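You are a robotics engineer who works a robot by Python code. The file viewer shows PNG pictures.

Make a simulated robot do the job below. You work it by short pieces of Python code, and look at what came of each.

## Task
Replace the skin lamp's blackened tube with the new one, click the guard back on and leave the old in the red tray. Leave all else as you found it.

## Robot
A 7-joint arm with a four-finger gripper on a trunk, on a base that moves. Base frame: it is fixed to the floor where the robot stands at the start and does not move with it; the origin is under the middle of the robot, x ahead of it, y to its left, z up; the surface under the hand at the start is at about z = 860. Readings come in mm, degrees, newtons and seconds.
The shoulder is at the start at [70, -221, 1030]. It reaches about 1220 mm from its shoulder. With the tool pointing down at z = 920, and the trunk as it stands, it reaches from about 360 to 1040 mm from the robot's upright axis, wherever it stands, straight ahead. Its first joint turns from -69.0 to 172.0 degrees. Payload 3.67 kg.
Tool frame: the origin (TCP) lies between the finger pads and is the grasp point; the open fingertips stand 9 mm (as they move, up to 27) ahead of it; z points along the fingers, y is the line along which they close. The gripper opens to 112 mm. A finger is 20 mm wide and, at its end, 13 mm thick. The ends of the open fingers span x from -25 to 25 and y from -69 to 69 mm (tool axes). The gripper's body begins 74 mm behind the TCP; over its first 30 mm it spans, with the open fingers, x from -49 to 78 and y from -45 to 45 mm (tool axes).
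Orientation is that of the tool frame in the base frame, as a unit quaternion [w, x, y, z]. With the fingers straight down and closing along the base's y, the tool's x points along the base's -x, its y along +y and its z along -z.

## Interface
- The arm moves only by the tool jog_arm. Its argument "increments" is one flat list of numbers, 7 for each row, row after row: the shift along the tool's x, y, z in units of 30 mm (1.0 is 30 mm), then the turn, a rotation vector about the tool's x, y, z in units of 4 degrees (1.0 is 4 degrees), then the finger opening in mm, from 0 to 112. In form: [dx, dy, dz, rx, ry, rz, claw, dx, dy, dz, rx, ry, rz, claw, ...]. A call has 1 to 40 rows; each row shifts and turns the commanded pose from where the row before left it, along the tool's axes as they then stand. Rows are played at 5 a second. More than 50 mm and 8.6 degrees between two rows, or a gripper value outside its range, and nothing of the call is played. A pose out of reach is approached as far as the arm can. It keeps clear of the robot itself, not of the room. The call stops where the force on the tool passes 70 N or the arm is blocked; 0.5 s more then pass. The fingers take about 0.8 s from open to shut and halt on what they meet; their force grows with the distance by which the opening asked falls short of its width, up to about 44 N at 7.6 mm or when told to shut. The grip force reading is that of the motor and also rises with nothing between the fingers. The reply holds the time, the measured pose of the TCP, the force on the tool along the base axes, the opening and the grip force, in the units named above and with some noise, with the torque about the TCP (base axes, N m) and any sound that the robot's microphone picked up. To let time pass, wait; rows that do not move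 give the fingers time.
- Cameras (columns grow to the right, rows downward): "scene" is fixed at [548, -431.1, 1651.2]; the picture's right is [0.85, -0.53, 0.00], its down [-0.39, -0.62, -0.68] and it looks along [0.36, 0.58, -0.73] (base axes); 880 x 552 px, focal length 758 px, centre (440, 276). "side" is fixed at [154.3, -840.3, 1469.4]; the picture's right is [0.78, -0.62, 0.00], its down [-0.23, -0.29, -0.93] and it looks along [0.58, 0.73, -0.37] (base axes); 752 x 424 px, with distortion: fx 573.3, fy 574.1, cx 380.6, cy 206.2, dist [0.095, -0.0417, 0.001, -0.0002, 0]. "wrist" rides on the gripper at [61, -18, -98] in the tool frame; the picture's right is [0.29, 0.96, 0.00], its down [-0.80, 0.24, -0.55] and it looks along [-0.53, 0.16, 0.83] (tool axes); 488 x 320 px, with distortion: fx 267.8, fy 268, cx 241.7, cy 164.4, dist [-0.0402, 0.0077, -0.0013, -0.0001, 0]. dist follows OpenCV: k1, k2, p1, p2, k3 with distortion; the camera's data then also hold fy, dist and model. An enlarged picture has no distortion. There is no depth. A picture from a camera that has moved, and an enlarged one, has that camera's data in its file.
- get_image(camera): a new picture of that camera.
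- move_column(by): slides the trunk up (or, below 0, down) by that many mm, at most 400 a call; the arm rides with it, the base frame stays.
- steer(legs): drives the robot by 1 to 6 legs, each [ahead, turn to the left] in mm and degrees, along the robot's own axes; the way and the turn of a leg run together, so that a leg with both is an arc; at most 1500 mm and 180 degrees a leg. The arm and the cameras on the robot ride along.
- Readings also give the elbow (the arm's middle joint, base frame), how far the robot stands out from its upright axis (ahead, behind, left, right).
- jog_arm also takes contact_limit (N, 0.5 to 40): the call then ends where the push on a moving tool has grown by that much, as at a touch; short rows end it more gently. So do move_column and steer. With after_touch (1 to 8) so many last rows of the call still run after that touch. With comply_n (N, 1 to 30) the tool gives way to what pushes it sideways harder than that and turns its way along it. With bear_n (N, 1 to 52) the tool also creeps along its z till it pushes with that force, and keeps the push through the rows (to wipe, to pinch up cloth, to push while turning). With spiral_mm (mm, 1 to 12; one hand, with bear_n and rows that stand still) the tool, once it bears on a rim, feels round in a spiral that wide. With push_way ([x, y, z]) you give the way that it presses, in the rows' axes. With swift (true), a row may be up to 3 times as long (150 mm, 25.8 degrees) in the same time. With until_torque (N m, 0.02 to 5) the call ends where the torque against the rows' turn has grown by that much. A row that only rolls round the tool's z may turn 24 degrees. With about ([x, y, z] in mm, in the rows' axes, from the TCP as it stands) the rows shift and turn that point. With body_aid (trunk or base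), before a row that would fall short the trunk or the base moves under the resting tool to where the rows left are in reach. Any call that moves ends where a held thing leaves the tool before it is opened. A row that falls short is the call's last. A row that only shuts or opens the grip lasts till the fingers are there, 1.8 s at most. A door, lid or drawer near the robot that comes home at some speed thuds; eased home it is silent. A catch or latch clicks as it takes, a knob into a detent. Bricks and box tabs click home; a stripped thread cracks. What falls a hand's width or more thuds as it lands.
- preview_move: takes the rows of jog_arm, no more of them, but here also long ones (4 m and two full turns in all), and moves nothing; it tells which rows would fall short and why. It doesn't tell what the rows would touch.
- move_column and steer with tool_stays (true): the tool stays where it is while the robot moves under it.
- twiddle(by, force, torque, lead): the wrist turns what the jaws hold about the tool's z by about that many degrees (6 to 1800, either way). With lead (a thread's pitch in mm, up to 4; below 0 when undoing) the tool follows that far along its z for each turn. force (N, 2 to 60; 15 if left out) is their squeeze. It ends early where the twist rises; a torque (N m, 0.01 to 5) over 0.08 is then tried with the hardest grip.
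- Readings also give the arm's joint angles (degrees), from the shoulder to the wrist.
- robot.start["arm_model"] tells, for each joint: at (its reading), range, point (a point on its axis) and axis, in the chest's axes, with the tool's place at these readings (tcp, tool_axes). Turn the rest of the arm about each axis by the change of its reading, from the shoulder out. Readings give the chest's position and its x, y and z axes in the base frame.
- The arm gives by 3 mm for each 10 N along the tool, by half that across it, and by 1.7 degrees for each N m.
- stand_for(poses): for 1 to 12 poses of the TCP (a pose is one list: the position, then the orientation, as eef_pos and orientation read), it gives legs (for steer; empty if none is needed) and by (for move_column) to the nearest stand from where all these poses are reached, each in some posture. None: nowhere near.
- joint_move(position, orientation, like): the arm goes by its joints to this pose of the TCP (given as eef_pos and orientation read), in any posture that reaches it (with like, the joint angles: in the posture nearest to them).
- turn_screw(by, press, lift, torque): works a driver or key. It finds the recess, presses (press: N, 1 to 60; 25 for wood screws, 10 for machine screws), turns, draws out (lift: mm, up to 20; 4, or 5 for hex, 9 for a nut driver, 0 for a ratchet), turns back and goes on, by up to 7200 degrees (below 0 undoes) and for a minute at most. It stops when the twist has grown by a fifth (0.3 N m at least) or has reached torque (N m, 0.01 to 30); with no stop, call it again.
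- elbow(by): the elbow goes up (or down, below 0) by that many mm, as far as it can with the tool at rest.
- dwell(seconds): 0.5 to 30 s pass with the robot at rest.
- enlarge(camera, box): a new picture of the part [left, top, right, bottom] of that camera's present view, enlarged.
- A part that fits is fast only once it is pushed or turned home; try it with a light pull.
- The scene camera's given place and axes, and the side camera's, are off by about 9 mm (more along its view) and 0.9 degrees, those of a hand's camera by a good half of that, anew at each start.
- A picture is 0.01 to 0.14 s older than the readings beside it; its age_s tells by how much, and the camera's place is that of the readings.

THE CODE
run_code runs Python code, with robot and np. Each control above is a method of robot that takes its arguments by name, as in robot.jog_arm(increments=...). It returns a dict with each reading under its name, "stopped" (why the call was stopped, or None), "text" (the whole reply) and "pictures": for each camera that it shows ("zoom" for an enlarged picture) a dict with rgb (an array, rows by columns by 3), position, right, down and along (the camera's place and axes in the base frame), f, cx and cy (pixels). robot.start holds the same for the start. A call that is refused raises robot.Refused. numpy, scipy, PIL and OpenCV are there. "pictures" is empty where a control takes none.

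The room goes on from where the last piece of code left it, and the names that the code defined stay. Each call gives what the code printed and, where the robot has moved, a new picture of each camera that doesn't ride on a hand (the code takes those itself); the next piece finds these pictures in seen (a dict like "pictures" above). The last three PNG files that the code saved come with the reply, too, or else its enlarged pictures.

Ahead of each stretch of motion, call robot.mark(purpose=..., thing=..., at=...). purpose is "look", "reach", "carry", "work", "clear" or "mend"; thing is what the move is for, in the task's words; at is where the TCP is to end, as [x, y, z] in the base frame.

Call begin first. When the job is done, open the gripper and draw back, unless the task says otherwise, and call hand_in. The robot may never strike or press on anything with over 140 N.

Request:
begin()

```text
The code runs in /workdir/runs/start0.
time_s: 0.0
eef_pos: [634.6, -15.7, 1093.7]
orientation: [0.001, 0.0, 1.0, -0.001]
wrist_force: [-0.5, 0.5, -0.3]
torque: [0.0, 0.02, -0.03]
gripper_width: 112.0
grasp_force: 0.0
joint angles: [163.5, 1.4, 25.3, 105.2, -9.5, -60.7, 28.6]
elbow: [250.0, -218.4, 1516.0]
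trunk travel left (down, up): [-478.0, 362.0]
robot x, y, heading: [1.0, -1.2, -0.1]
stands out: [701.0, 280.0, 300.0, 300.0]
chest position: [-0.5, 0.7, 1029.8]
chest axes: [[1.0, 0.0, -0.0001], [0.0, 1.0, 0.0002], [0.0001, -0.0002, 1.0]]
at 0 s; pictures: scene, side
```

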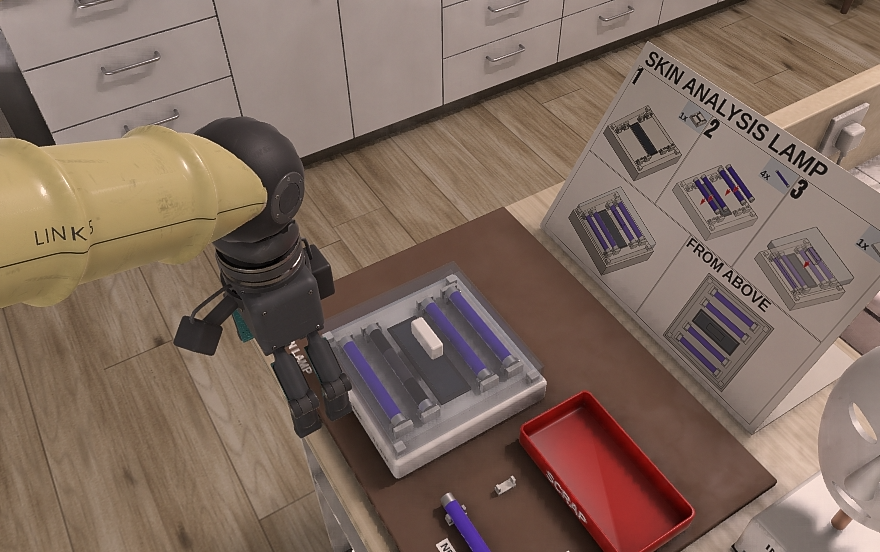

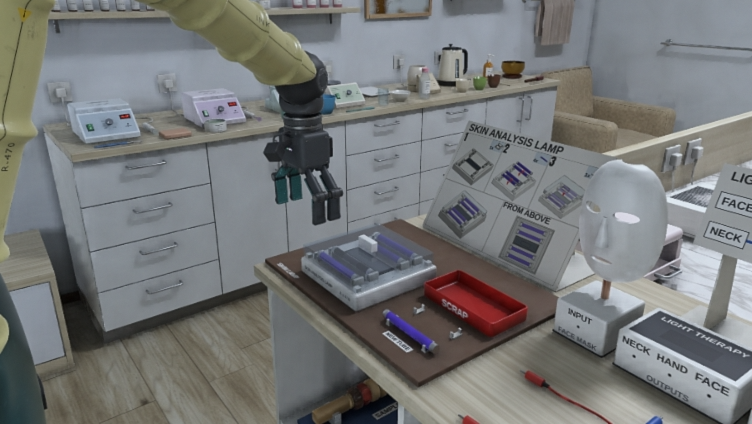

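```python
from PIL import Image
import json
print(robot.start.keys())
print(robot.start['arm_model'])
def save(p,name):
    Image.fromarray(np.asarray(p['rgb']).astype(np.uint8)).save(name)
z1=robot.enlarge(camera='scene',box=[300,240,580,500]); 
print(z1['text'])
print({k:(v if k!='rgb' else v.shape) for k,v in z1['pictures']['zoom'].items()})
save(z1['pictures']['zoom'],'a.png')
z2=robot.enlarge(camera='scene',box=[530,30,880,440]); save(z2['pictures']['zoom'],'b.png')
z3=robot.enlarge(camera='side',box=[270,200,540,390]); save(z3['pictures']['zoom'],'c.png')
```

```text
dict_keys(['stopped', 'text', 'time_s', 'eef_pos', 'orientation', 'wrist_force', 'torque', 'gripper_width', 'grasp_force', 'joint angles', 'elbow', 'trunk travel left (down, up)', 'robot x, y, heading', 'stands out', 'chest position', 'chest axes', 'pictures', 'arm_model'])
{'at': [163.48, 1.45, 25.28, 105.16, -9.46, -60.71, 28.65], 'range': [[-66.0, 170.0], [-23.0, 147.0], [-147.0, 147.0], [2.0, 144.0], [-164.0, 164.0], [-115.0, 115.0], [-172.0, 172.0]], 'point': [[69.9, -136.0, 0.1], [69.9, -221.3, 0.1], [114.2, -225.2, 149.7], [249.4, -218.7, 489.5], [385.3, -151.2, 445.9], [635.2, -14.6, 286.3], [635.2, -14.6, 231.3]], 'axis': [[0.0, -1.0, 0.0002], [0.9587, -0.0001, -0.2843], [0.2842, -0.025, 0.9584], [-0.4029, 0.904, 0.1431], [0.7654, 0.4185, -0.4889], [0.4799, -0.8773, 0.0003], [0.0005, -0.0001, -1.0]], 'slides': [False, False, False, False, False, False, False], 'tcp': [635.3, -14.6, 64.8], 'tool_axes': [[-1.0, -0.0005, -0.0005], [-0.0005, 1.0, -0.0001], [0.0005, -0.0001, -1.0]]}
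2.12 times; it has an f, cx and cy of its own
{'position': array([ 548. , -431.1, 1651.2]), 'right': array([ 0.8466, -0.5322,  0.    ]), 'down': array([-0.3893, -0.6193, -0.6818]), 'along': array([ 0.3629,  0.5773, -0.7315]), 'f': 1609.9, 'cx': 440.0, 'cy': 76.4, 'age_s': 0.065, 'rgb': (552, 880, 3)}
at 0 s; pictures: a.png, b.png, c.png
```

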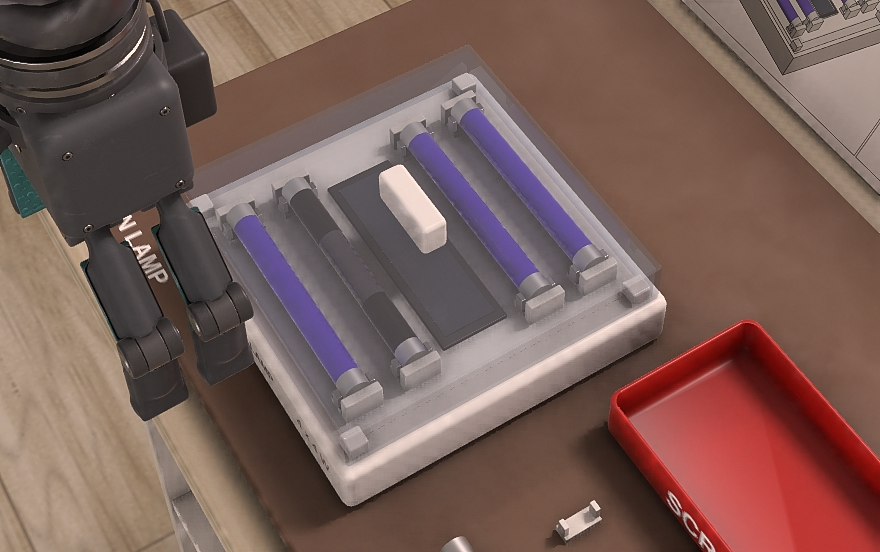

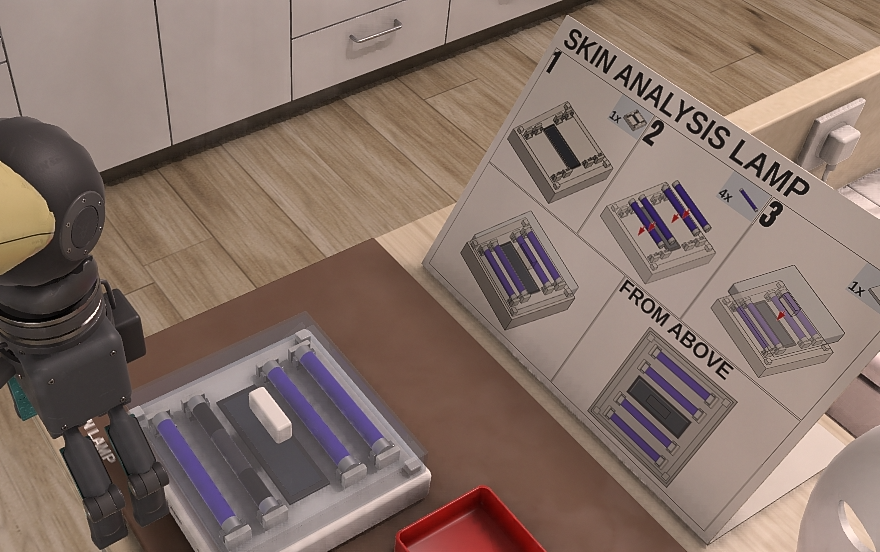

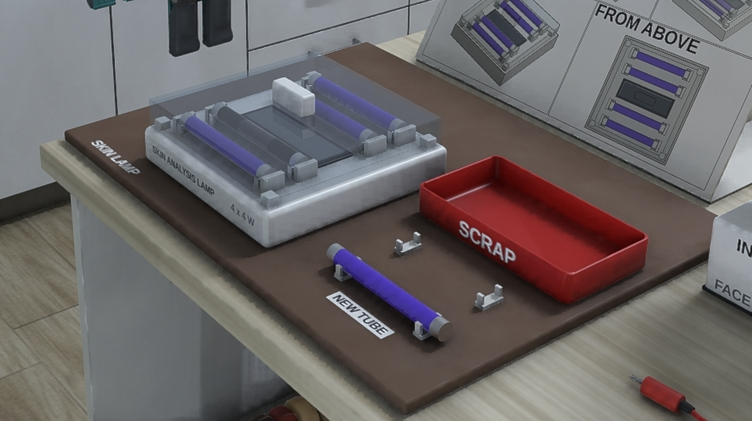

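```python
w0=robot.get_image(camera='wrist'); print(w0['text']); pw0=w0['pictures']['wrist']
print({k:(v if k!='rgb' else v.shape) for k,v in pw0.items()})
Image.fromarray(pw0['rgb']).resize((976,640),Image.LANCZOS).save('a.png')
z2=robot.enlarge(camera='scene',box=[370,350,520,480]); save(z2['pictures']['zoom'],'b.png')
z3=robot.enlarge(camera='side',box=[295,220,445,315]); save(z3['pictures']['zoom'],'c.png')
```

```text
taken
{'position': array([ 575.1,  -34.2, 1192.5]), 'right': array([-2.877e-01,  9.577e-01,  1.000e-04]), 'down': array([0.7976, 0.2395, 0.5536]), 'along': array([ 0.5302,  0.1594, -0.8328]), 'f': 267.8, 'cx': 241.7, 'cy': 164.4, 'fy': 268.0, 'dist': array([-0.0402,  0.0077, -0.0013, -0.0001,  0.    ]), 'model': 'radial', 'age_s': 0.043, 'rgb': (320, 488, 3)}
at 0 s; pictures: a.png, b.png, c.png
```

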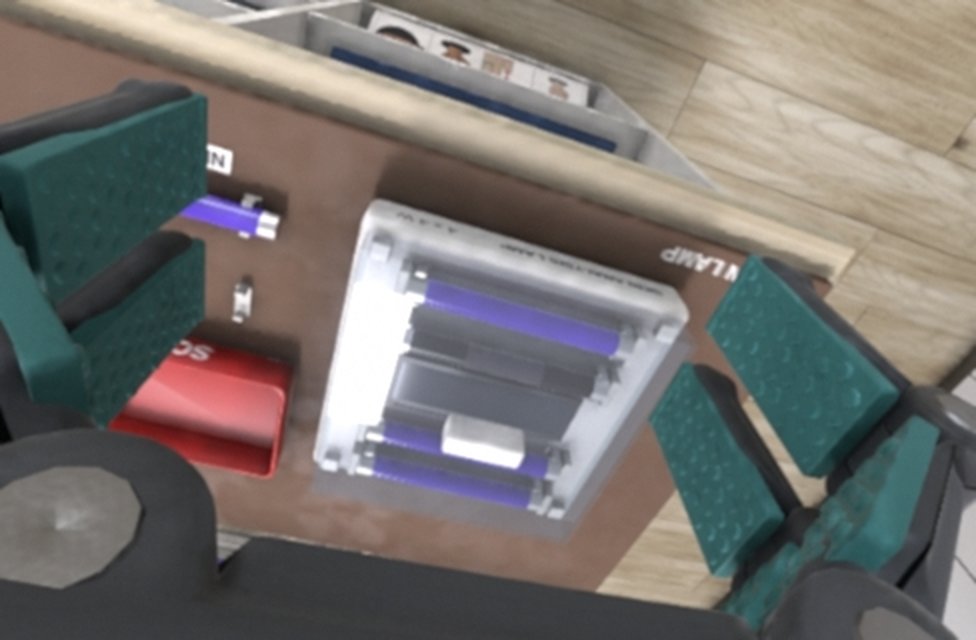

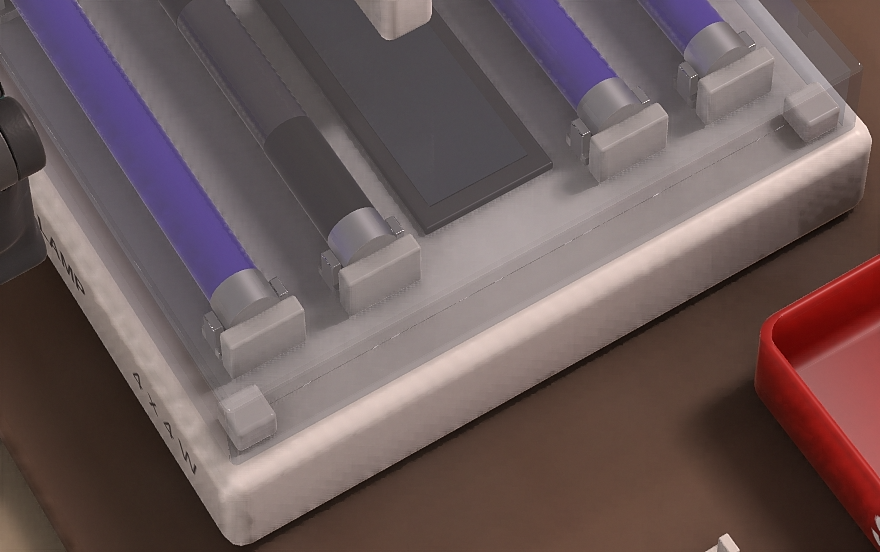

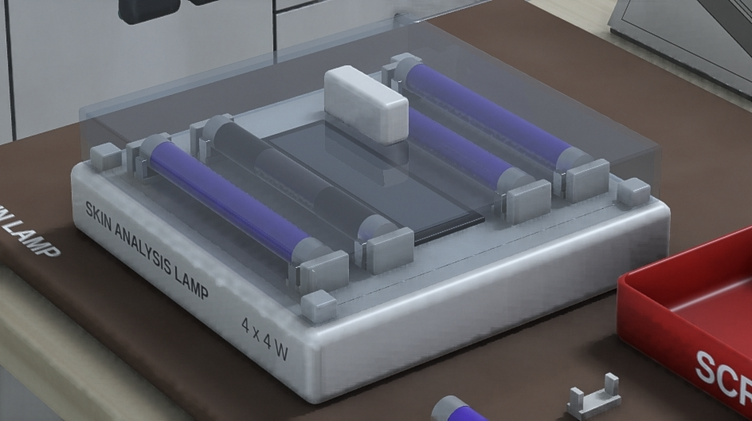

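```python
z=robot.enlarge(camera='scene',box=[650,130,880,320]); save(z['pictures']['zoom'],'a.png')
z=robot.enlarge(camera='side',box=[370,285,490,365]); save(z['pictures']['zoom'],'b.png')
z=robot.enlarge(camera='scene',box=[420,460,580,552]); save(z['pictures']['zoom'],'c.png')
```

```text
at 0 s; pictures: a.png, b.png, c.png
```

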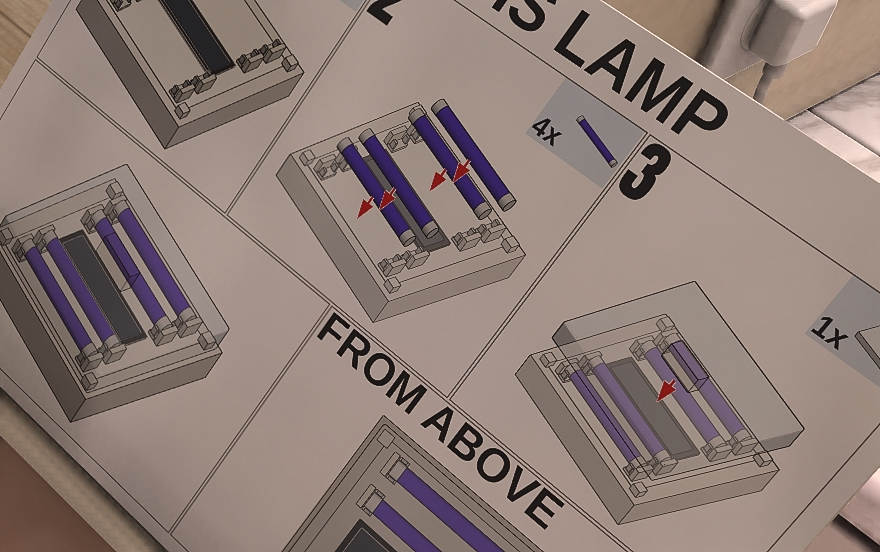

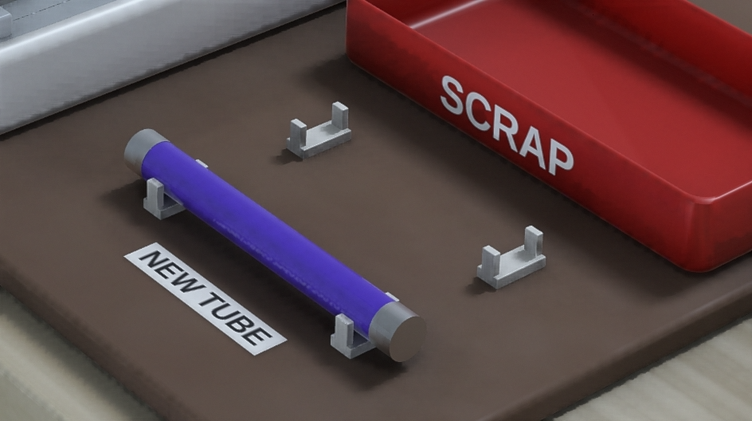

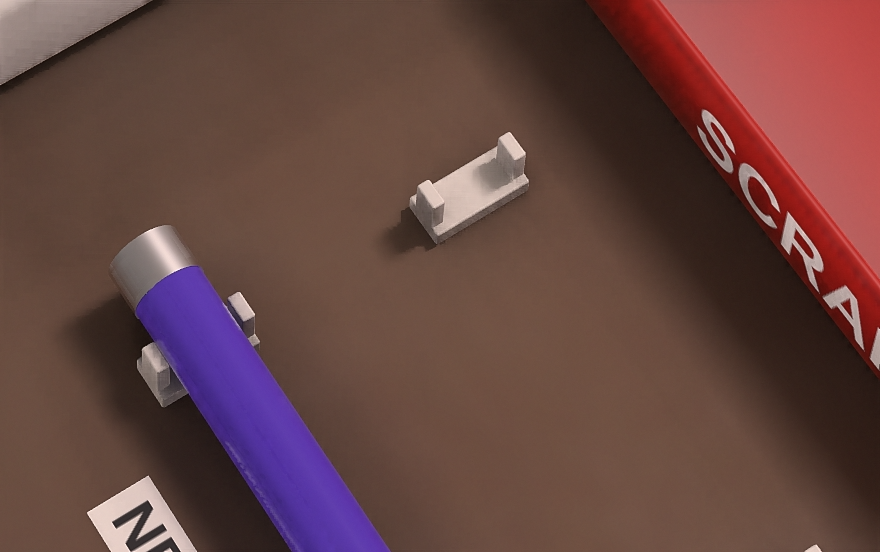

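```python
import cv2
from scipy.spatial.transform import Rotation as Rot
from PIL import ImageDraw
Z={}
def zoom(name,cam,box,fn=None):
    p=robot.enlarge(camera=cam,box=box)['pictures']['zoom']; p['cam']=cam; Z[name]=p
    if fn: save(p,fn)
    return p
def camR(p):
    M=np.array([p['right'],p['down'],p['along']],float).T
    u,s,vt=np.linalg.svd(M); return u@vt
def nrm(p,uv):
    if 'dist' in p and p['dist'] is not None:
        K=np.array([[p['f'],0,p['cx']],[0,p.get('fy',p['f']),p['cy']],[0,0,1]])
        return cv2.undistortPoints(np.array([[uv]],float),K,np.array(p['dist'],float))[0,0]
    return np.array([(uv[0]-p['cx'])/p['f'],(uv[1]-p['cy'])/p.get('fy',p['f'])])
def ray(p,uv):
    n=nrm(p,uv); d=camR(p)@np.array([n[0],n[1],1.]); return np.array(p['position'],float),d/np.linalg.norm(d)
def onz(p,uv,z):
    o,d=ray(p,uv); return o+d*(z-o[2])/d[2]
def tri(*obs):
    A=np.zeros((3,3));b=np.zeros(3);rs=[ray(p,uv) for p,uv in obs]
    for o,d in rs:
        M=np.eye(3)-np.outer(d,d);A+=M;b+=M@o
    X=np.linalg.solve(A,b)
    return X,[round(float(np.linalg.norm(np.cross(X-o,d))),1) for o,d in rs]
def proj(p,X):
    c=(np.atleast_2d(X)-np.array(p['position']))@camR(p)
    if 'dist' in p and p['dist'] is not None:
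        K=np.array([[p['f'],0,p['cx']],[0,p.get('fy',p['f']),p['cy']],[0,0,1]])
        return cv2.projectPoints(c.astype(float),np.zeros(3),np.zeros(3),K,np.array(p['dist'],float))[0][:,0]
    return np.c_[c[:,0]/c[:,2]*p['f']+p['cx'],c[:,1]/c[:,2]*p.get('fy',p['f'])+p['cy']]
np.set_printoptions(precision=2,suppress=True,linewidth=150)
zoom('sA','scene',[320,290,467,382],'a.png')
zoom('sB','scene',[400,255,547,347],'b.png')
zoom('sC','scene',[370,390,517,482],'c.png')
zoom('sD','scene',[440,340,587,432])
zoom('sE','scene',[420,460,567,552])
zoom('dA','side',[295,220,445,315])
zoom('dB','side',[370,285,490,365])
for k,p in Z.items(): print(k,p['f'],p['cx'],p['cy'])
```

```text
sA 4539.5 718.4 -83.2
sB 4539.5 239.5 126.3
sC 4539.5 419.0 -681.8
sD 4539.5 -0.0 -382.5
sE 4539.5 119.7 -1100.2
dA 2553.1 422.9 -61.2
dB 3049.3 114.7 -416.3
at 0 s; pictures: a.png, b.png, c.png
```

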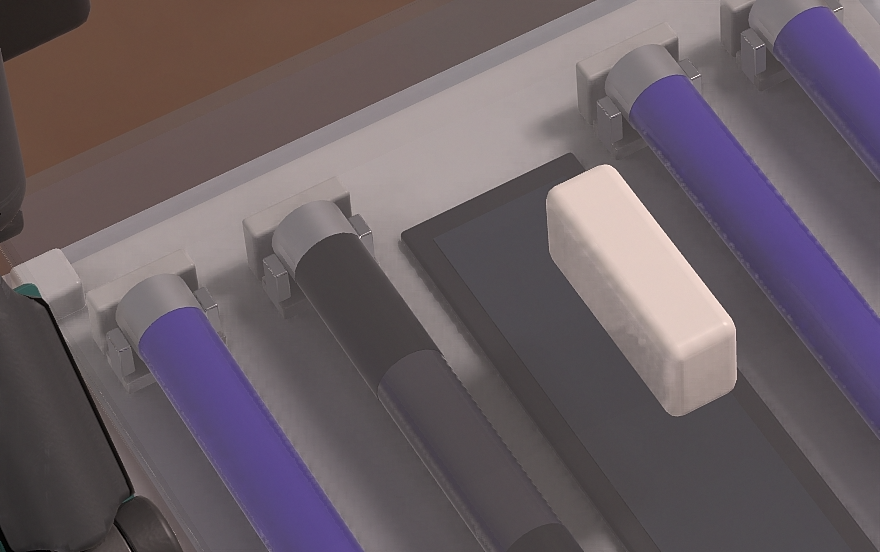

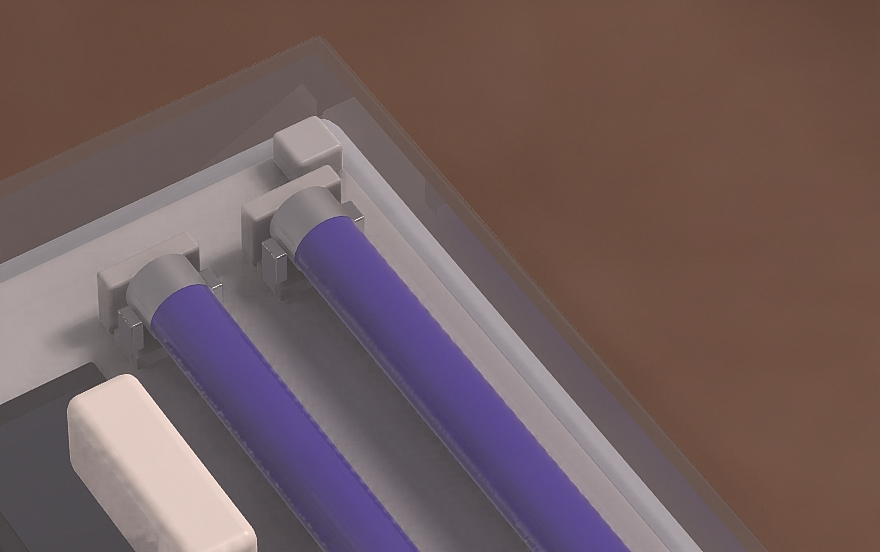

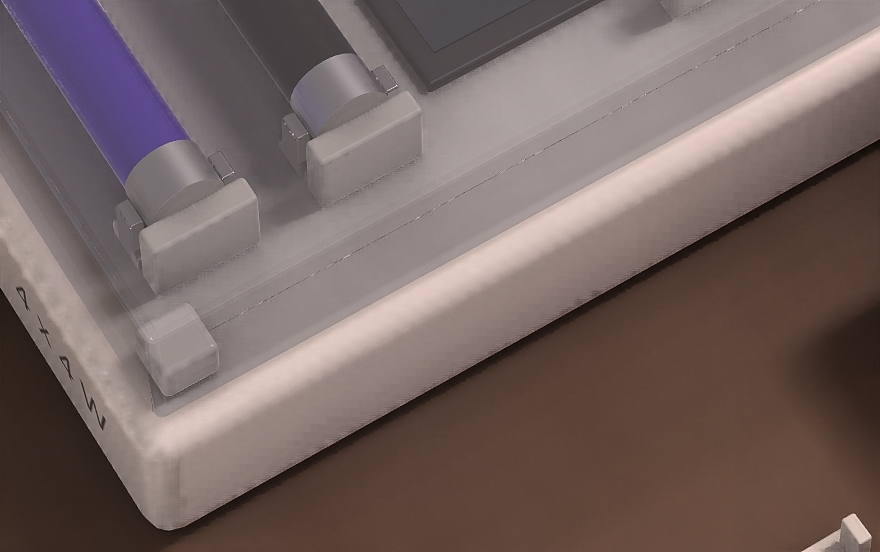

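```python
zoom('dC','side',[295,225,420,296],'a.png')
zoom('dD','side',[330,245,455,316],'b.png')
save(Z['sD'],'c.png')
```

```text
at 0 s; pictures: a.png, b.png, c.png
```

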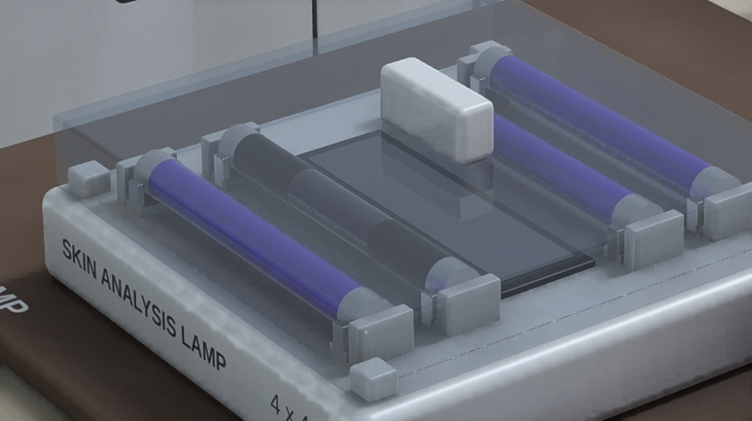

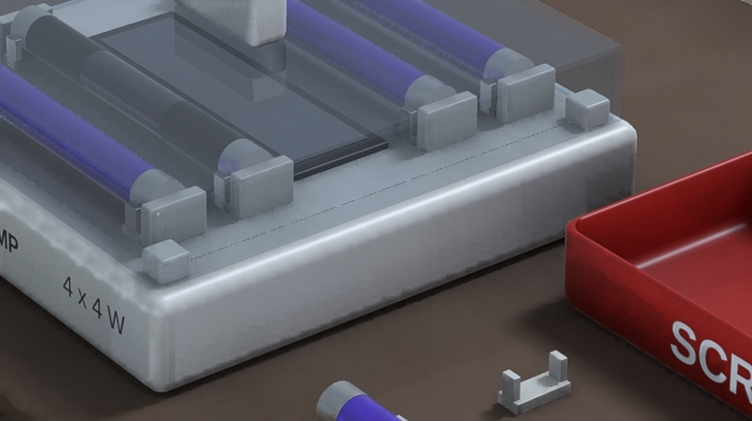

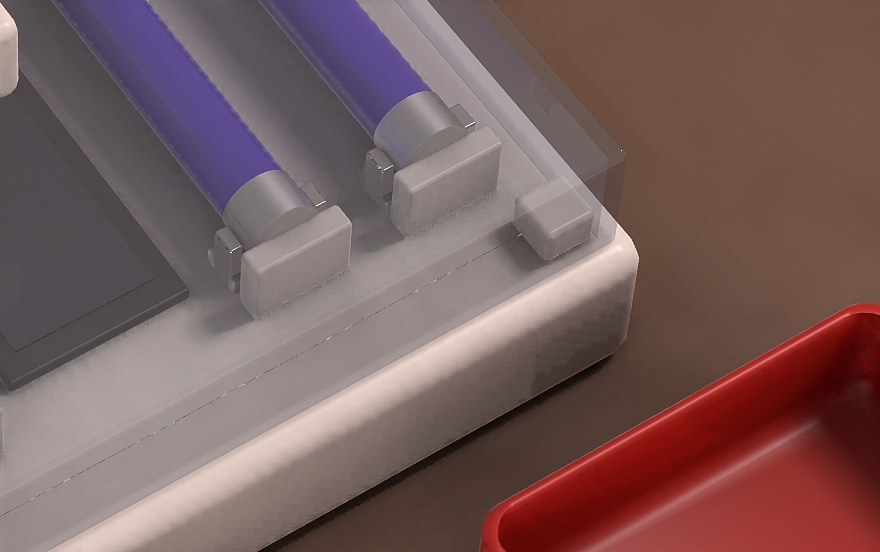

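```python
zoom('wA','wrist',[140,90,360,280],'a.png')
zoom('wB','wrist',[70,60,230,180],'b.png')
zoom('dE','side',[245,205,445,330],'c.png')
for k in ['wA','wB']: print({kk:(v if kk!='rgb' else v.shape) for kk,v in Z[k].items()})
```

```text
{'position': array([ 575.1,  -34.2, 1192.5]), 'right': array([-0.29,  0.96,  0.  ]), 'down': array([0.8 , 0.24, 0.55]), 'along': array([ 0.53,  0.16, -0.83]), 'f': 446.6, 'cx': 229.6, 'cy': 125.0, 'age_s': 0.043, 'rgb': (321, 488, 3), 'cam': 'wrist'}
{'position': array([ 575.1,  -34.2, 1192.5]), 'right': array([-0.29,  0.96,  0.  ]), 'down': array([0.8 , 0.24, 0.55]), 'along': array([ 0.53,  0.16, -0.83]), 'f': 703.6, 'cx': 489.3, 'cy': 279.1, 'age_s': 0.043, 'rgb': (321, 488, 3), 'cam': 'wrist'}
at 0 s; pictures: a.png, b.png, c.png
```

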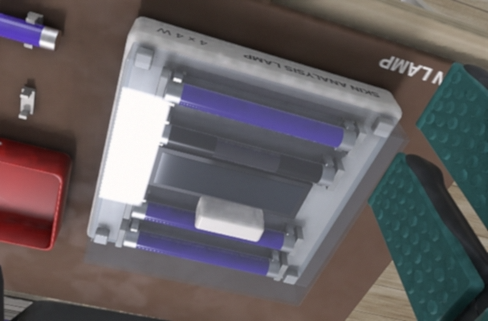

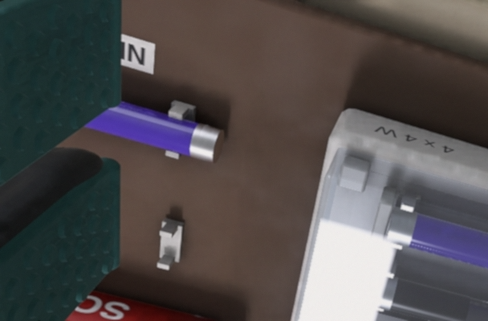

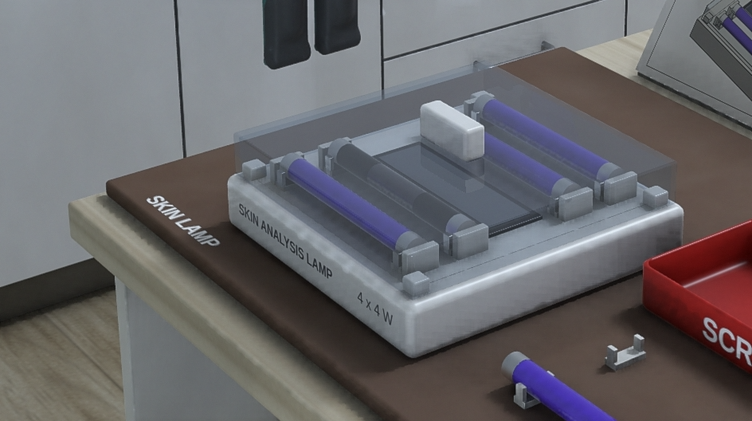

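```python
obs={
'post_mm':[('sC',(178,336)),('dD',(166,252)),('wB',(353,178))],
'post_pm':[('sD',(553,205)),('dD',(588,97)),('wA',(99,239))],
'post_mp':[('sA',(45,274)),('dC',(89,168)),('wA',(384,129))],
'post_pp':[('sB',(308,138)),('dC',(489,47)),('wA',(291,277))],
'handle':[('sA',(642,259)),('dC',(437,83)),('wA',(229,223))],
'cr1':[('sE',(430,193)),('dB',(298,122)),('wB',(167,229))],
'cr2':[('sE',(511,145)),('dB',(340,105)),('wB',(164,265))],
'ncr1':[('sE',(153,355)),('dB',(154,181)),('wB',(177,113))],
'ncr2':[('sE',(240,305)),('dB',(200,163)),('wB',(173,153))],
'g_pp':[('sB',(320,36)),('dE',(486,61)),('wA',(299,305))],
'g_pm':[('sD',(627,153)),('dD',(623,46)),('wA',(84,263))],
'win_pm':[('sD',(188,292)),('dD',(387,141))],
'win_mp':[('sA',(401,234)),('dC',(298,157))],
}
for k,o in obs.items():
    print(k,*tri(*[(Z[a],b) for a,b in o]), ' | s+d',*tri(*[(Z[a],b) for a,b in o[:2]]), '| s+w', *(tri((Z[o[0][0]],o[0][1]),(Z[o[2][0]],o[2][1])) if len(o)>2 else ()))
```

```text
post_mm [729.74 -48.12 912.22] [11.7, 2.2, 10.1]  | s+d [742.39 -32.07 898.61] [2.6, 2.6] | s+w [729.71 -48.99 915.22] [10.8, 10.8]
post_pm [913.4  -51.94 913.31] [10.7, 3.2, 8.4]  | s+d [929.94 -33.31 897.37] [0.4, 0.4] | s+w [912.09 -52.74 917.47] [9.4, 9.4]
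post_mp [737.21 142.46 905.01] [7.2, 2.7, 9.3]  | s+d [743.72 149.46 902.77] [1.9, 1.9] | s+w [748.15 161.58 875.21] [6.8, 6.8]
post_pp [925.3  140.73 903.38] [6.3, 1.4, 7.3]  | s+d [932.48 151.48 898.67] [0.0, 0.0] | s+w [928.49 142.69 899.34] [6.7, 6.7]
handle [826.31  44.5  950.56] [8.3, 2.0, 9.5]  | s+d [835.06  56.18 945.38] [1.2, 1.2] | s+w [830.15  46.45 944.64] [8.7, 8.7]
cr1 [ 798.11 -136.17  883.08] [9.1, 2.2, 8.1]  | s+d [ 809.62 -124.73  871.43] [0.9, 0.9] | s+w [ 795.39 -135.47  888.3 ] [8.3, 8.3]
cr2 [ 818.03 -136.45  883.43] [8.0, 2.8, 6.2]  | s+d [ 828.42 -125.67  872.  ] [1.8, 1.8] | s+w [ 814.43 -135.61  890.14] [6.6, 6.6]
ncr1 [ 735.23 -134.36  883.09] [11.1, 2.0, 9.5]  | s+d [ 747.82 -121.12  868.83] [1.9, 1.9] | s+w [ 734.22 -134.29  888.13] [10.1, 10.1]
ncr2 [ 754.95 -135.07  883.04] [10.1, 2.0, 8.5]  | s+d [ 766.96 -122.38  869.46] [0.9, 0.9] | s+w [ 753.4  -134.83  888.49] [9.1, 9.1]
g_pp [935.83 150.21 923.95] [5.1, 0.4, 5.2]  | s+d [941.67 159.6  919.38] [0.9, 0.9] | s+w [936.36 150.41 923.5 ] [5.1, 5.1]
g_pm [923.24 -59.29 933.39] [9.8, 3.4, 7.6]  | s+d [938.88 -41.96 918.66] [0.8, 0.8] | s+w [922.74 -60.04 936.66] [8.5, 8.5]
win_pm [856.59  -8.4  893.05] [1.4, 1.4]  | s+d [856.59  -8.4  893.05] [1.4, 1.4] | s+w
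win_mp [816.26 121.89 896.29] [0.6, 0.6]  | s+d [816.26 121.89 896.29] [0.6, 0.6] | s+w
at 0 s; pictures: none, as the robot has not moved
```

```python
S0=robot.get_image(camera='scene')['pictures']['scene']; D0=robot.get_image(camera='side')['pictures']['side']
S0['cam']='scene';D0['cam']='side';pw0['cam']='wrist'
def topmap(p,z,x0,x1,y0,y1,s=1.0,grid=50):
    xs=np.arange(x1,x0,-1/s); ys=np.arange(y1,y0,-1/s)
    Y,X=np.meshgrid(ys,xs); P=np.c_[X.ravel(),Y.ravel(),np.full(X.size,z)]
    uv=proj(p,P).reshape(X.shape+(2,)).astype(np.float32)
    im=Image.fromarray(cv2.remap(p['rgb'],uv[...,0],uv[...,1],cv2.INTER_CUBIC))
    d=ImageDraw.Draw(im,'RGBA')
    for x in range(int(np.ceil(x0/grid))*grid,int(x1),grid):
        d.line([(0,(x1-x)*s),(im.width,(x1-x)*s)],fill=(255,255,0,70)); d.text((2,(x1-x)*s),str(x),fill=(255,255,0,255))
    for y in range(int(np.ceil(y0/grid))*grid,int(y1),grid):
        d.line([((y1-y)*s,0),((y1-y)*s,im.height)],fill=(255,255,0,70)); d.text(((y1-y)*s+2,2),str(y),fill=(255,255,0,255))
    return im
topmap(D0,855,600,1300,-650,350).save('a.png')
topmap(S0,855,600,1300,-650,350).save('b.png')
zoom('dF','side',[400,230,752,424],'c.png')
```

```text
at 0 s; pictures: a.png, b.png, c.png
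```

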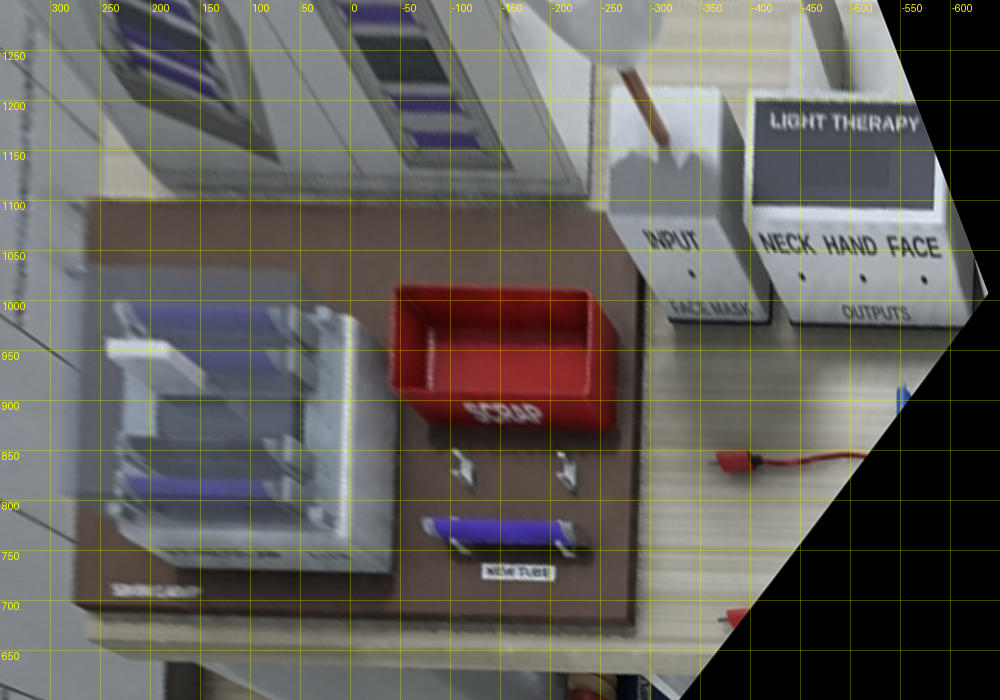

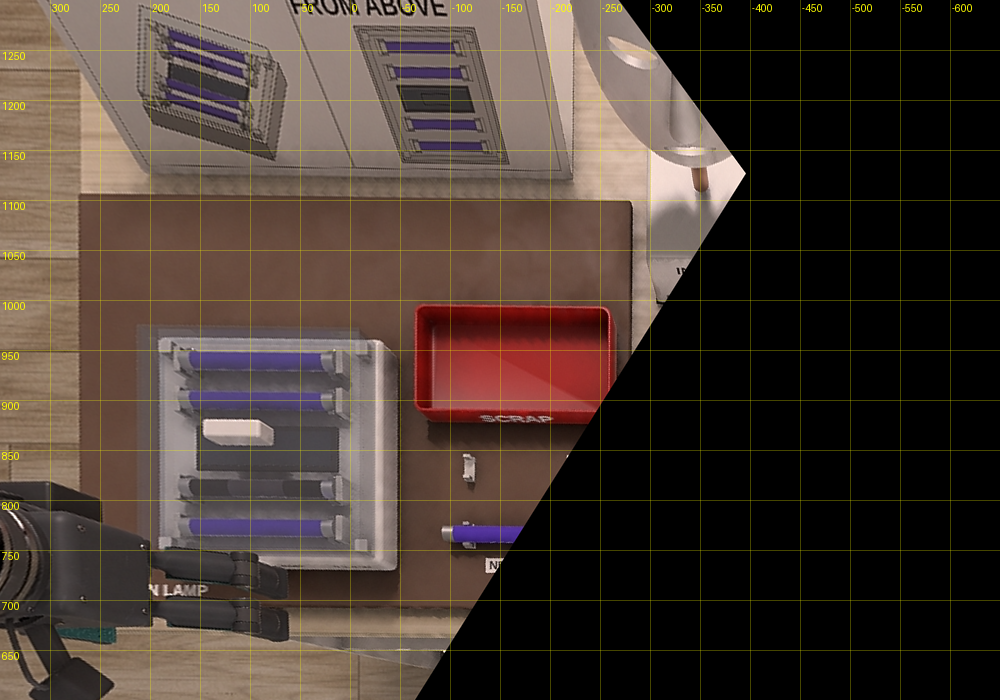

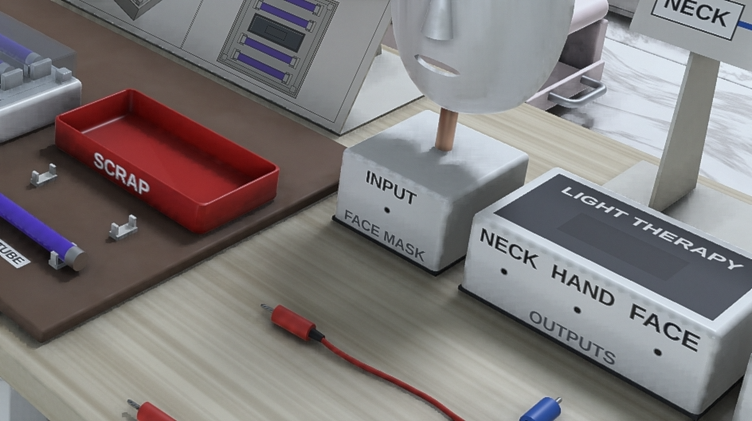

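```python
for i in range(3):
    r=robot.get_image(camera='wrist'); print(r['pictures']['wrist']['position'], {k:v for k,v in r.items() if k not in('pictures','text')})
zoom('dG','side',[440,325,620,424],'a.png')
zoom('sF','scene',[260,350,407,442],'b.png')
zoom('dH','side',[255,160,380,231],'c.png')
```

```text
[ 575.1  -34.2 1192.5] {'stopped': None, 'taken': ''}
[ 575.1  -34.2 1192.5] {'stopped': None, 'taken': ''}
[ 575.1  -34.2 1192.5] {'stopped': None, 'taken': ''}
at 0 s; pictures: a.png, b.png, c.png
```

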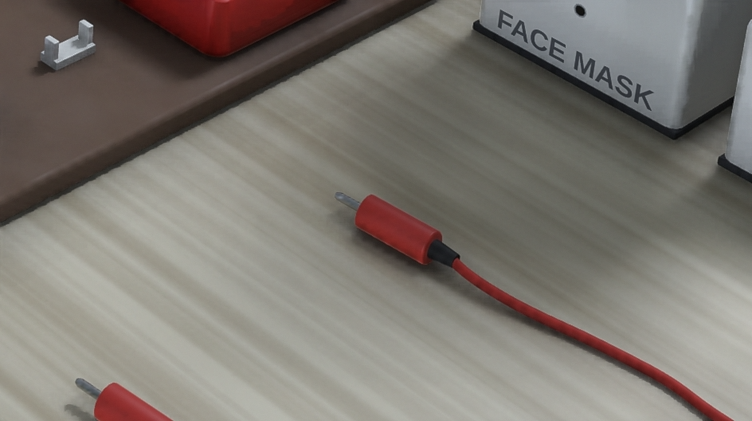

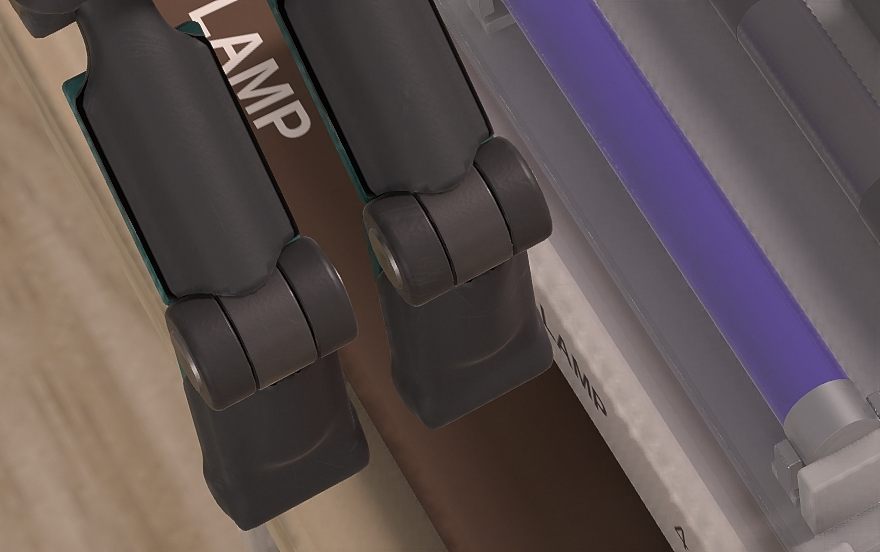

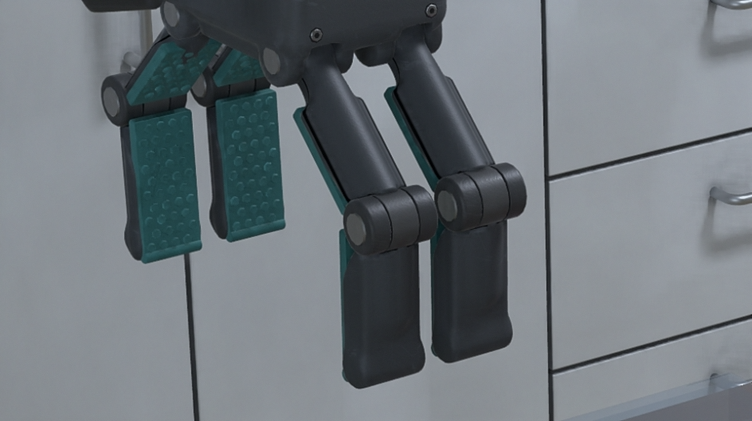

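```python
from scipy.optimize import least_squares
def q2R(q): return Rot.from_quat([q[1],q[2],q[3],q[0]]).as_matrix()
def R2q(R):
    q=Rot.from_matrix(R).as_quat(); return [q[3],q[0],q[1],q[2]]
cur={'p':np.array(robot.start['eef_pos'],float),'R':q2R(robot.start['orientation']),'w':112.}
Z['w0']=pw0;Z['S0']=S0;Z['D0']=D0
for p in Z.values(): p['tp']=cur['p'].copy(); p['tR']=cur['R'].copy()
def zoom(name,cam,box,fn=None,up=1):
    p=robot.enlarge(camera=cam,box=[int(round(b)) for b in box])['pictures']['zoom']; p['cam']=cam; Z[name]=p
    p['tp']=cur['p'].copy(); p['tR']=cur['R'].copy()
    if fn: show(p,fn,up)
    return p
def shot(name,cam,fn=None,up=1):
    p=robot.get_image(camera=cam)['pictures'][cam]; p['cam']=cam; Z[name]=p
    p['tp']=cur['p'].copy(); p['tR']=cur['R'].copy()
    if fn: show(p,fn,up)
    return p
def show(p,fn,up=1):
    im=Image.fromarray(p['rgb']); im.resize((im.width*up,im.height*up),Image.LANCZOS).save(fn)
CAL={'scene':np.zeros(6),'side':np.zeros(6),'wrist':np.zeros(6)}
def C(p,cal=None):
    if isinstance(p,str): p=Z[p]
    c=(cal or CAL)[p['cam']]; R=camR(p); q=dict(p)
    q['position']=np.array(p['position'])+R@c[:3]; R2=R@Rot.from_rotvec(np.radians(c[3:])).as_matrix()
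    q['right'],q['down'],q['along']=R2.T; return q
h=lambda u,v:((u+.5)/2-.5,(v+.5)/2-.5)
tobs=[('dH',(142,263),(25,56,9)),('dH',(202,249),(5,56,9)),('dH',(229,241),(-5,56,9)),('dH',(285,227),(-25,56,9)),
('dH',(355,389),(25,-68,9)),('dH',(424,371),(5,-68,9)),('dH',(446,363),(-5,-68,9)),('dH',(512,346),(-25,-68,9)),
('sF',(245,531),(25,-68,9)),('sF',(370,462),(5,-68,9)),('sF',(432,430),(-5,-68,9)),('sF',(555,363),(-25,-68,9)),
('w0',h(206,97),(25,-56,9)),('w0',h(206,193),(5,-56,9)),('w0',h(204,241),(-5,-56,9)),('w0',h(203,313),(-25,-56,9)),
('w0',h(749,258),(25,56,9)),('w0',h(707,328),(5,56,9)),('w0',h(685,365),(-5,56,9)),('w0',h(650,420),(-25,56,9))]
for a,uv,t in tobs: print(a,np.array(uv),proj(Z[a],Z[a]['tp']+Z[a]['tR']@np.array(t))[0])
SIG={'scene':0.35/758,'side':0.4/573,'wrist':0.8/268}
def BA(obs,tobs,levels=(),tsig=1.5,verbose=True):
    names=list(obs); X0=np.array([tri(*[(C(a),b) for a,b in obs[k]])[0] for k in names])
    O=[(i,Z[a]['cam'],np.array(Z[a]['position']),camR(Z[a]),nrm(Z[a],b),a) for i,k in enumerate(names) for a,b in obs[k]]
    T=[(Z[a]['cam'],np.array(Z[a]['position']),camR(Z[a]),nrm(Z[a],uv),Z[a]['tp']+Z[a]['tR']@np.array(t,float)) for a,uv,t in tobs]
    cams=['scene','side','wrist']
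    def f(x):
        cal={c:x[6*i:6*i+6] for i,c in enumerate(cams)}; X=x[18:].reshape(-1,3); r=[]
        dR={c:Rot.from_rotvec(np.radians(cal[c][3:])).as_matrix() for c in cams}
        for i,c,o,R,n,a in O:
            v=dR[c].T@(R.T@(X[i]-o)-cal[c][:3]); r+=list((v[:2]/v[2]-n)/SIG[c])
        for c,o,R,n,P in T:
            v=dR[c].T@(R.T@(P-o)-cal[c][:3]); r+=list((v[:2]-n*v[2])/tsig)
        for c in cams:
            s=0.55 if c=='wrist' else 1
            r+=list(cal[c][:3]/(np.array([5,5,8])*s))+list(cal[c][3:]/(0.55*s))
        for L in levels:
            zz=np.array([X[names.index(k),2] for k in L]); r+=list((zz-zz.mean())/0.3)
        return np.array(r)
    s=least_squares(f,np.r_[np.concatenate([CAL[c] for c in cams]),X0.ravel()],loss='soft_l1',f_scale=2)
    for i,c in enumerate(cams): CAL[c]=s.x[6*i:6*i+6].copy()
    X=s.x[18:].reshape(-1,3); r=f(s.x); sd=np.sqrt(np.diag(np.linalg.inv(s.jac.T@s.jac)))
    if verbose:
        print(CAL)
        for i,k in enumerate(names):
            print(k,X[i],'sd',sd[18+3*i:21+3*i].round(1),[(o[5],round(float(np.hypot(*r[2*j:2*j+2])),1)) for j,o in enumerate(O) if o[0]==i])
        print('tool res',(r[2*len(O):2*len(O)+2*len(T)]*tsig).round(1))
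    return dict(zip(names,X))
levels=[['post_mm','post_pm','post_mp','post_pp'],['cr1','cr2','ncr1','ncr2'],['g_pp','g_pm'],['win_pm','win_mp']]
PT=BA(obs,tobs,levels)
```

```text
dH [142 263] [121.35 267.46]
dH [202 249] [178.55 252.58]
dH [229 241] [206.69 245.26]
dH [285 227] [262.05 230.85]
dH [355 389] [337.37 393.72]
dH [424 371] [397.33 375.94]
dH [446 363] [426.77 367.21]
dH [512 346] [484.61 350.05]
sF [245 531] [132.18 605.42]
sF [370 462] [262.05 538.63]
sF [432 430] [325.9  505.79]
sF [555 363] [451.49 441.2 ]
w0 [102.75  48.25] [122.8   57.68]
w0 [102.75  96.25] [120.05 105.07]
w0 [101.75 120.25] [118.94 125.69]
w0 [101.25 156.25] [117.13 161.91]
w0 [374.25 128.75] [377.19 132.5 ]
w0 [353.25 163.75] [354.92 167.55]
w0 [342.25 182.25] [344.97 183.08]
w0 [324.75 209.75] [327.12 210.8 ]
{'scene': array([-14.01,   2.27,  -2.5 ,  -0.66,   0.05,   0.13]), 'side': array([-0.22,  2.53,  7.32,  0.05, -0.43,  0.05]), 'wrist': array([3.83, 2.04, 5.51, 0.28, 0.09, 0.01])}
post_mm [721.03 -46.61 912.89] sd [1.3 1.1 1.9] [('sC', 1.3), ('dD', 2.8), ('wB', 1.8)]
post_pm [901.33 -48.38 912.93] sd [2.5 1.5 2. ] [('sD', 1.1), ('dD', 1.4), ('wA', 3.7)]
post_mp [723.1  133.31 912.96] sd [1.5 2.1 2. ] [('sA', 1.5), ('dC', 2.4), ('wA', 1.5)]
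post_pp [903.83 131.35 912.89] sd [2.7 2.2 2. ] [('sB', 0.5), ('dC', 0.2), ('wA', 1.4)]
handle [811.47  41.28 956.02] sd [1.9 1.6 1.9] [('sA', 0.6), ('dC', 0.9), ('wA', 3.3)]
cr1 [ 786.03 -133.49  883.29] sd [1.8 1.2 2. ] [('sE', 1.6), ('dB', 4.7), ('wB', 2.3)]
cr2 [ 804.09 -133.74  883.32] sd [1.9 1.2 2. ] [('sE', 1.9), ('dB', 6.4), ('wB', 5.1)]
ncr1 [ 726.17 -132.29  883.16] sd [1.4 1.1 2. ] [('sE', 0.8), ('dB', 0.8), ('wB', 1.3)]
ncr2 [ 744.75 -132.87  883.2 ] sd [1.5 1.1 2. ] [('sE', 0.8), ('dB', 0.9), ('wB', 1.8)]
g_pp [912.43 139.61 933.38] sd [2.8 2.4 2.2] [('sB', 0.7), ('dE', 1.5), ('wA', 0.5)]
g_pm [910.53 -56.61 933.41] sd [2.6 1.5 2.2] [('sD', 0.8), ('dD', 1.8), ('wA', 2.4)]
win_pm [831.27 -23.6  907.8 ] sd [2.1 1.5 2.3] [('sD', 0.7), ('dD', 1.7)]
win_mp [792.3  106.05 907.91] sd [2.  2.2 2.3] [('sA', 0.8), ('dC', 2.4)]
tool res [ 0.6 -0.2 -0.2 -0.5  0.2 -0.3  0.1 -0.4  1.6 -0.1 -0.8 -0.1  1.4 -0.3 -0.8 -0.3 -1.4  0.2 -1.   0.6 -0.9  0.5 -0.8  0.9  1.1 -0.1  0.6  0.9  0.9
  0.1  0.8  1.1  0.  -0.5 -0.9  0.4 -0.6 -0.6 -1.   0.2]
at 0 s; pictures: none, as the robot has not moved
```

```python
from scipy.spatial.transform import Slerp
RB=np.array([[0,1,0],[1,0,0],[0,0,-1.]])  # tool x=+Y, y=+X, z=-Z
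def Rdown(yaw=0,rx=0,ry=0): return Rot.from_euler('zxy',[yaw,rx,ry],degrees=True).as_matrix()@RB
cmd={'p':cur['p'].copy(),'R':cur['R'].copy(),'w':112.}
LOG=[]
def upd(r,quiet=False):
    cur['p']=np.array(r['eef_pos'],float);cur['R']=q2R(r['orientation']);cur['w']=r['gripper_width'];cur['r']=r;LOG.append(r)
    if not quiet: print(r['text']); print('rot vs RB (base rotvec deg)',np.degrees(Rot.from_matrix(cur['R']@RB.T).as_rotvec()),'cmd',cmd['p'])
    return r
def rows_from(poses,p0,R0):
    rows=[];p=p0.copy();R=R0.copy()
    for q,Q,w in poses:
        rows+=list(R.T@(q-p)/30)+list(np.degrees(Rot.from_matrix(R.T@Q).as_rotvec())/4)+[float(w)]
        p=np.array(q,float);R=Q
    return [float(x) for x in rows]
def curve(pts,rad=40):
    pts=[np.array(p,float) for p in pts]; out=[pts[0]]
    for i in range(1,len(pts)-1):
        a,b,c=pts[i-1:i+2]; la,lc=np.linalg.norm(a-b),np.linalg.norm(c-b)
        ra=min(rad,la*(0.5 if i>1 else 1)); rc=min(rad,lc*(0.5 if i<len(pts)-2 else 1))
        s=b+(a-b)/la*ra; e=b+(c-b)/lc*rc
        out+=[(1-t)**2*s+2*t*(1-t)*b+t*t*e for t in np.linspace(0,1,20)]
    out.append(pts[-1]); out=np.array(out); L=np.r_[0,np.cumsum(np.linalg.norm(np.diff(out,axis=0),axis=1)+1e-9)]
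    return out,L
def plan(pts,R1=None,w1=None,step=30,rad=40,n=None,wspan=(0,1),rspan=(0,1),src=None):
    src=src or cmd
    p0,R0,w0=src['p'],src['R'],cmd['w']; R1=R0 if R1 is None else R1; w1=w0 if w1 is None else w1
    out,L=curve([p0]+list(pts),rad); ang=np.degrees(Rot.from_matrix(R0.T@R1).magnitude())
    n=n or int(max(2,np.ceil(max(L[-1]/step,ang/8.2/(rspan[1]-rspan[0]))+2)))
    v=np.minimum(1,np.minimum(np.arange(1,n+1),np.arange(n,0,-1))/3); s=np.cumsum(v)/v.sum()
    sl=Slerp([0,1],Rot.from_matrix([R0,R1])); sp=lambda t,a:float(np.clip((t-a[0])/(a[1]-a[0]),0,1))
    return [(np.array([np.interp(t*L[-1],L,out[:,k]) for k in range(3)]),sl(sp(t,rspan)).as_matrix(),w0+(w1-w0)*sp(t,wspan)) for t in s]
def play(poses,src=None,**kw):
    src=src or cmd
    r=robot.jog_arm(increments=rows_from(poses,src['p'],src['R']),**kw)
    cmd['p'],cmd['R'],cmd['w']=np.array(poses[-1][0],float),poses[-1][1].copy(),poses[-1][2]
    upd(r)
    if r['stopped']: cmd['p'],cmd['R']=cur['p'].copy(),cur['R'].copy()
    return r
def prev(poses): print(robot.preview_move(increments=rows_from(poses,cmd['p'],cmd['R']))['text'])
P1=plan([(800,38,1075),(814,42,1030)],Rdown(-0.5),72,rad=80)
print(len(P1)); prev(P1)
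R=Rdown(-0.5)
prev(P1+[(np.array(p,float),R,30) for p in [(814,42,960),(814,42,1030),(800,-400,1030),(800,-400,915),(800,-400,1000),(770,42,1000),(770,42,935),(900,-180,1000),(900,-180,900),(735,-180,1000),(735,-180,897)]])
```

```text
14
every row is in reach
every row is in reach
at 0 s; pictures: scene, side
```

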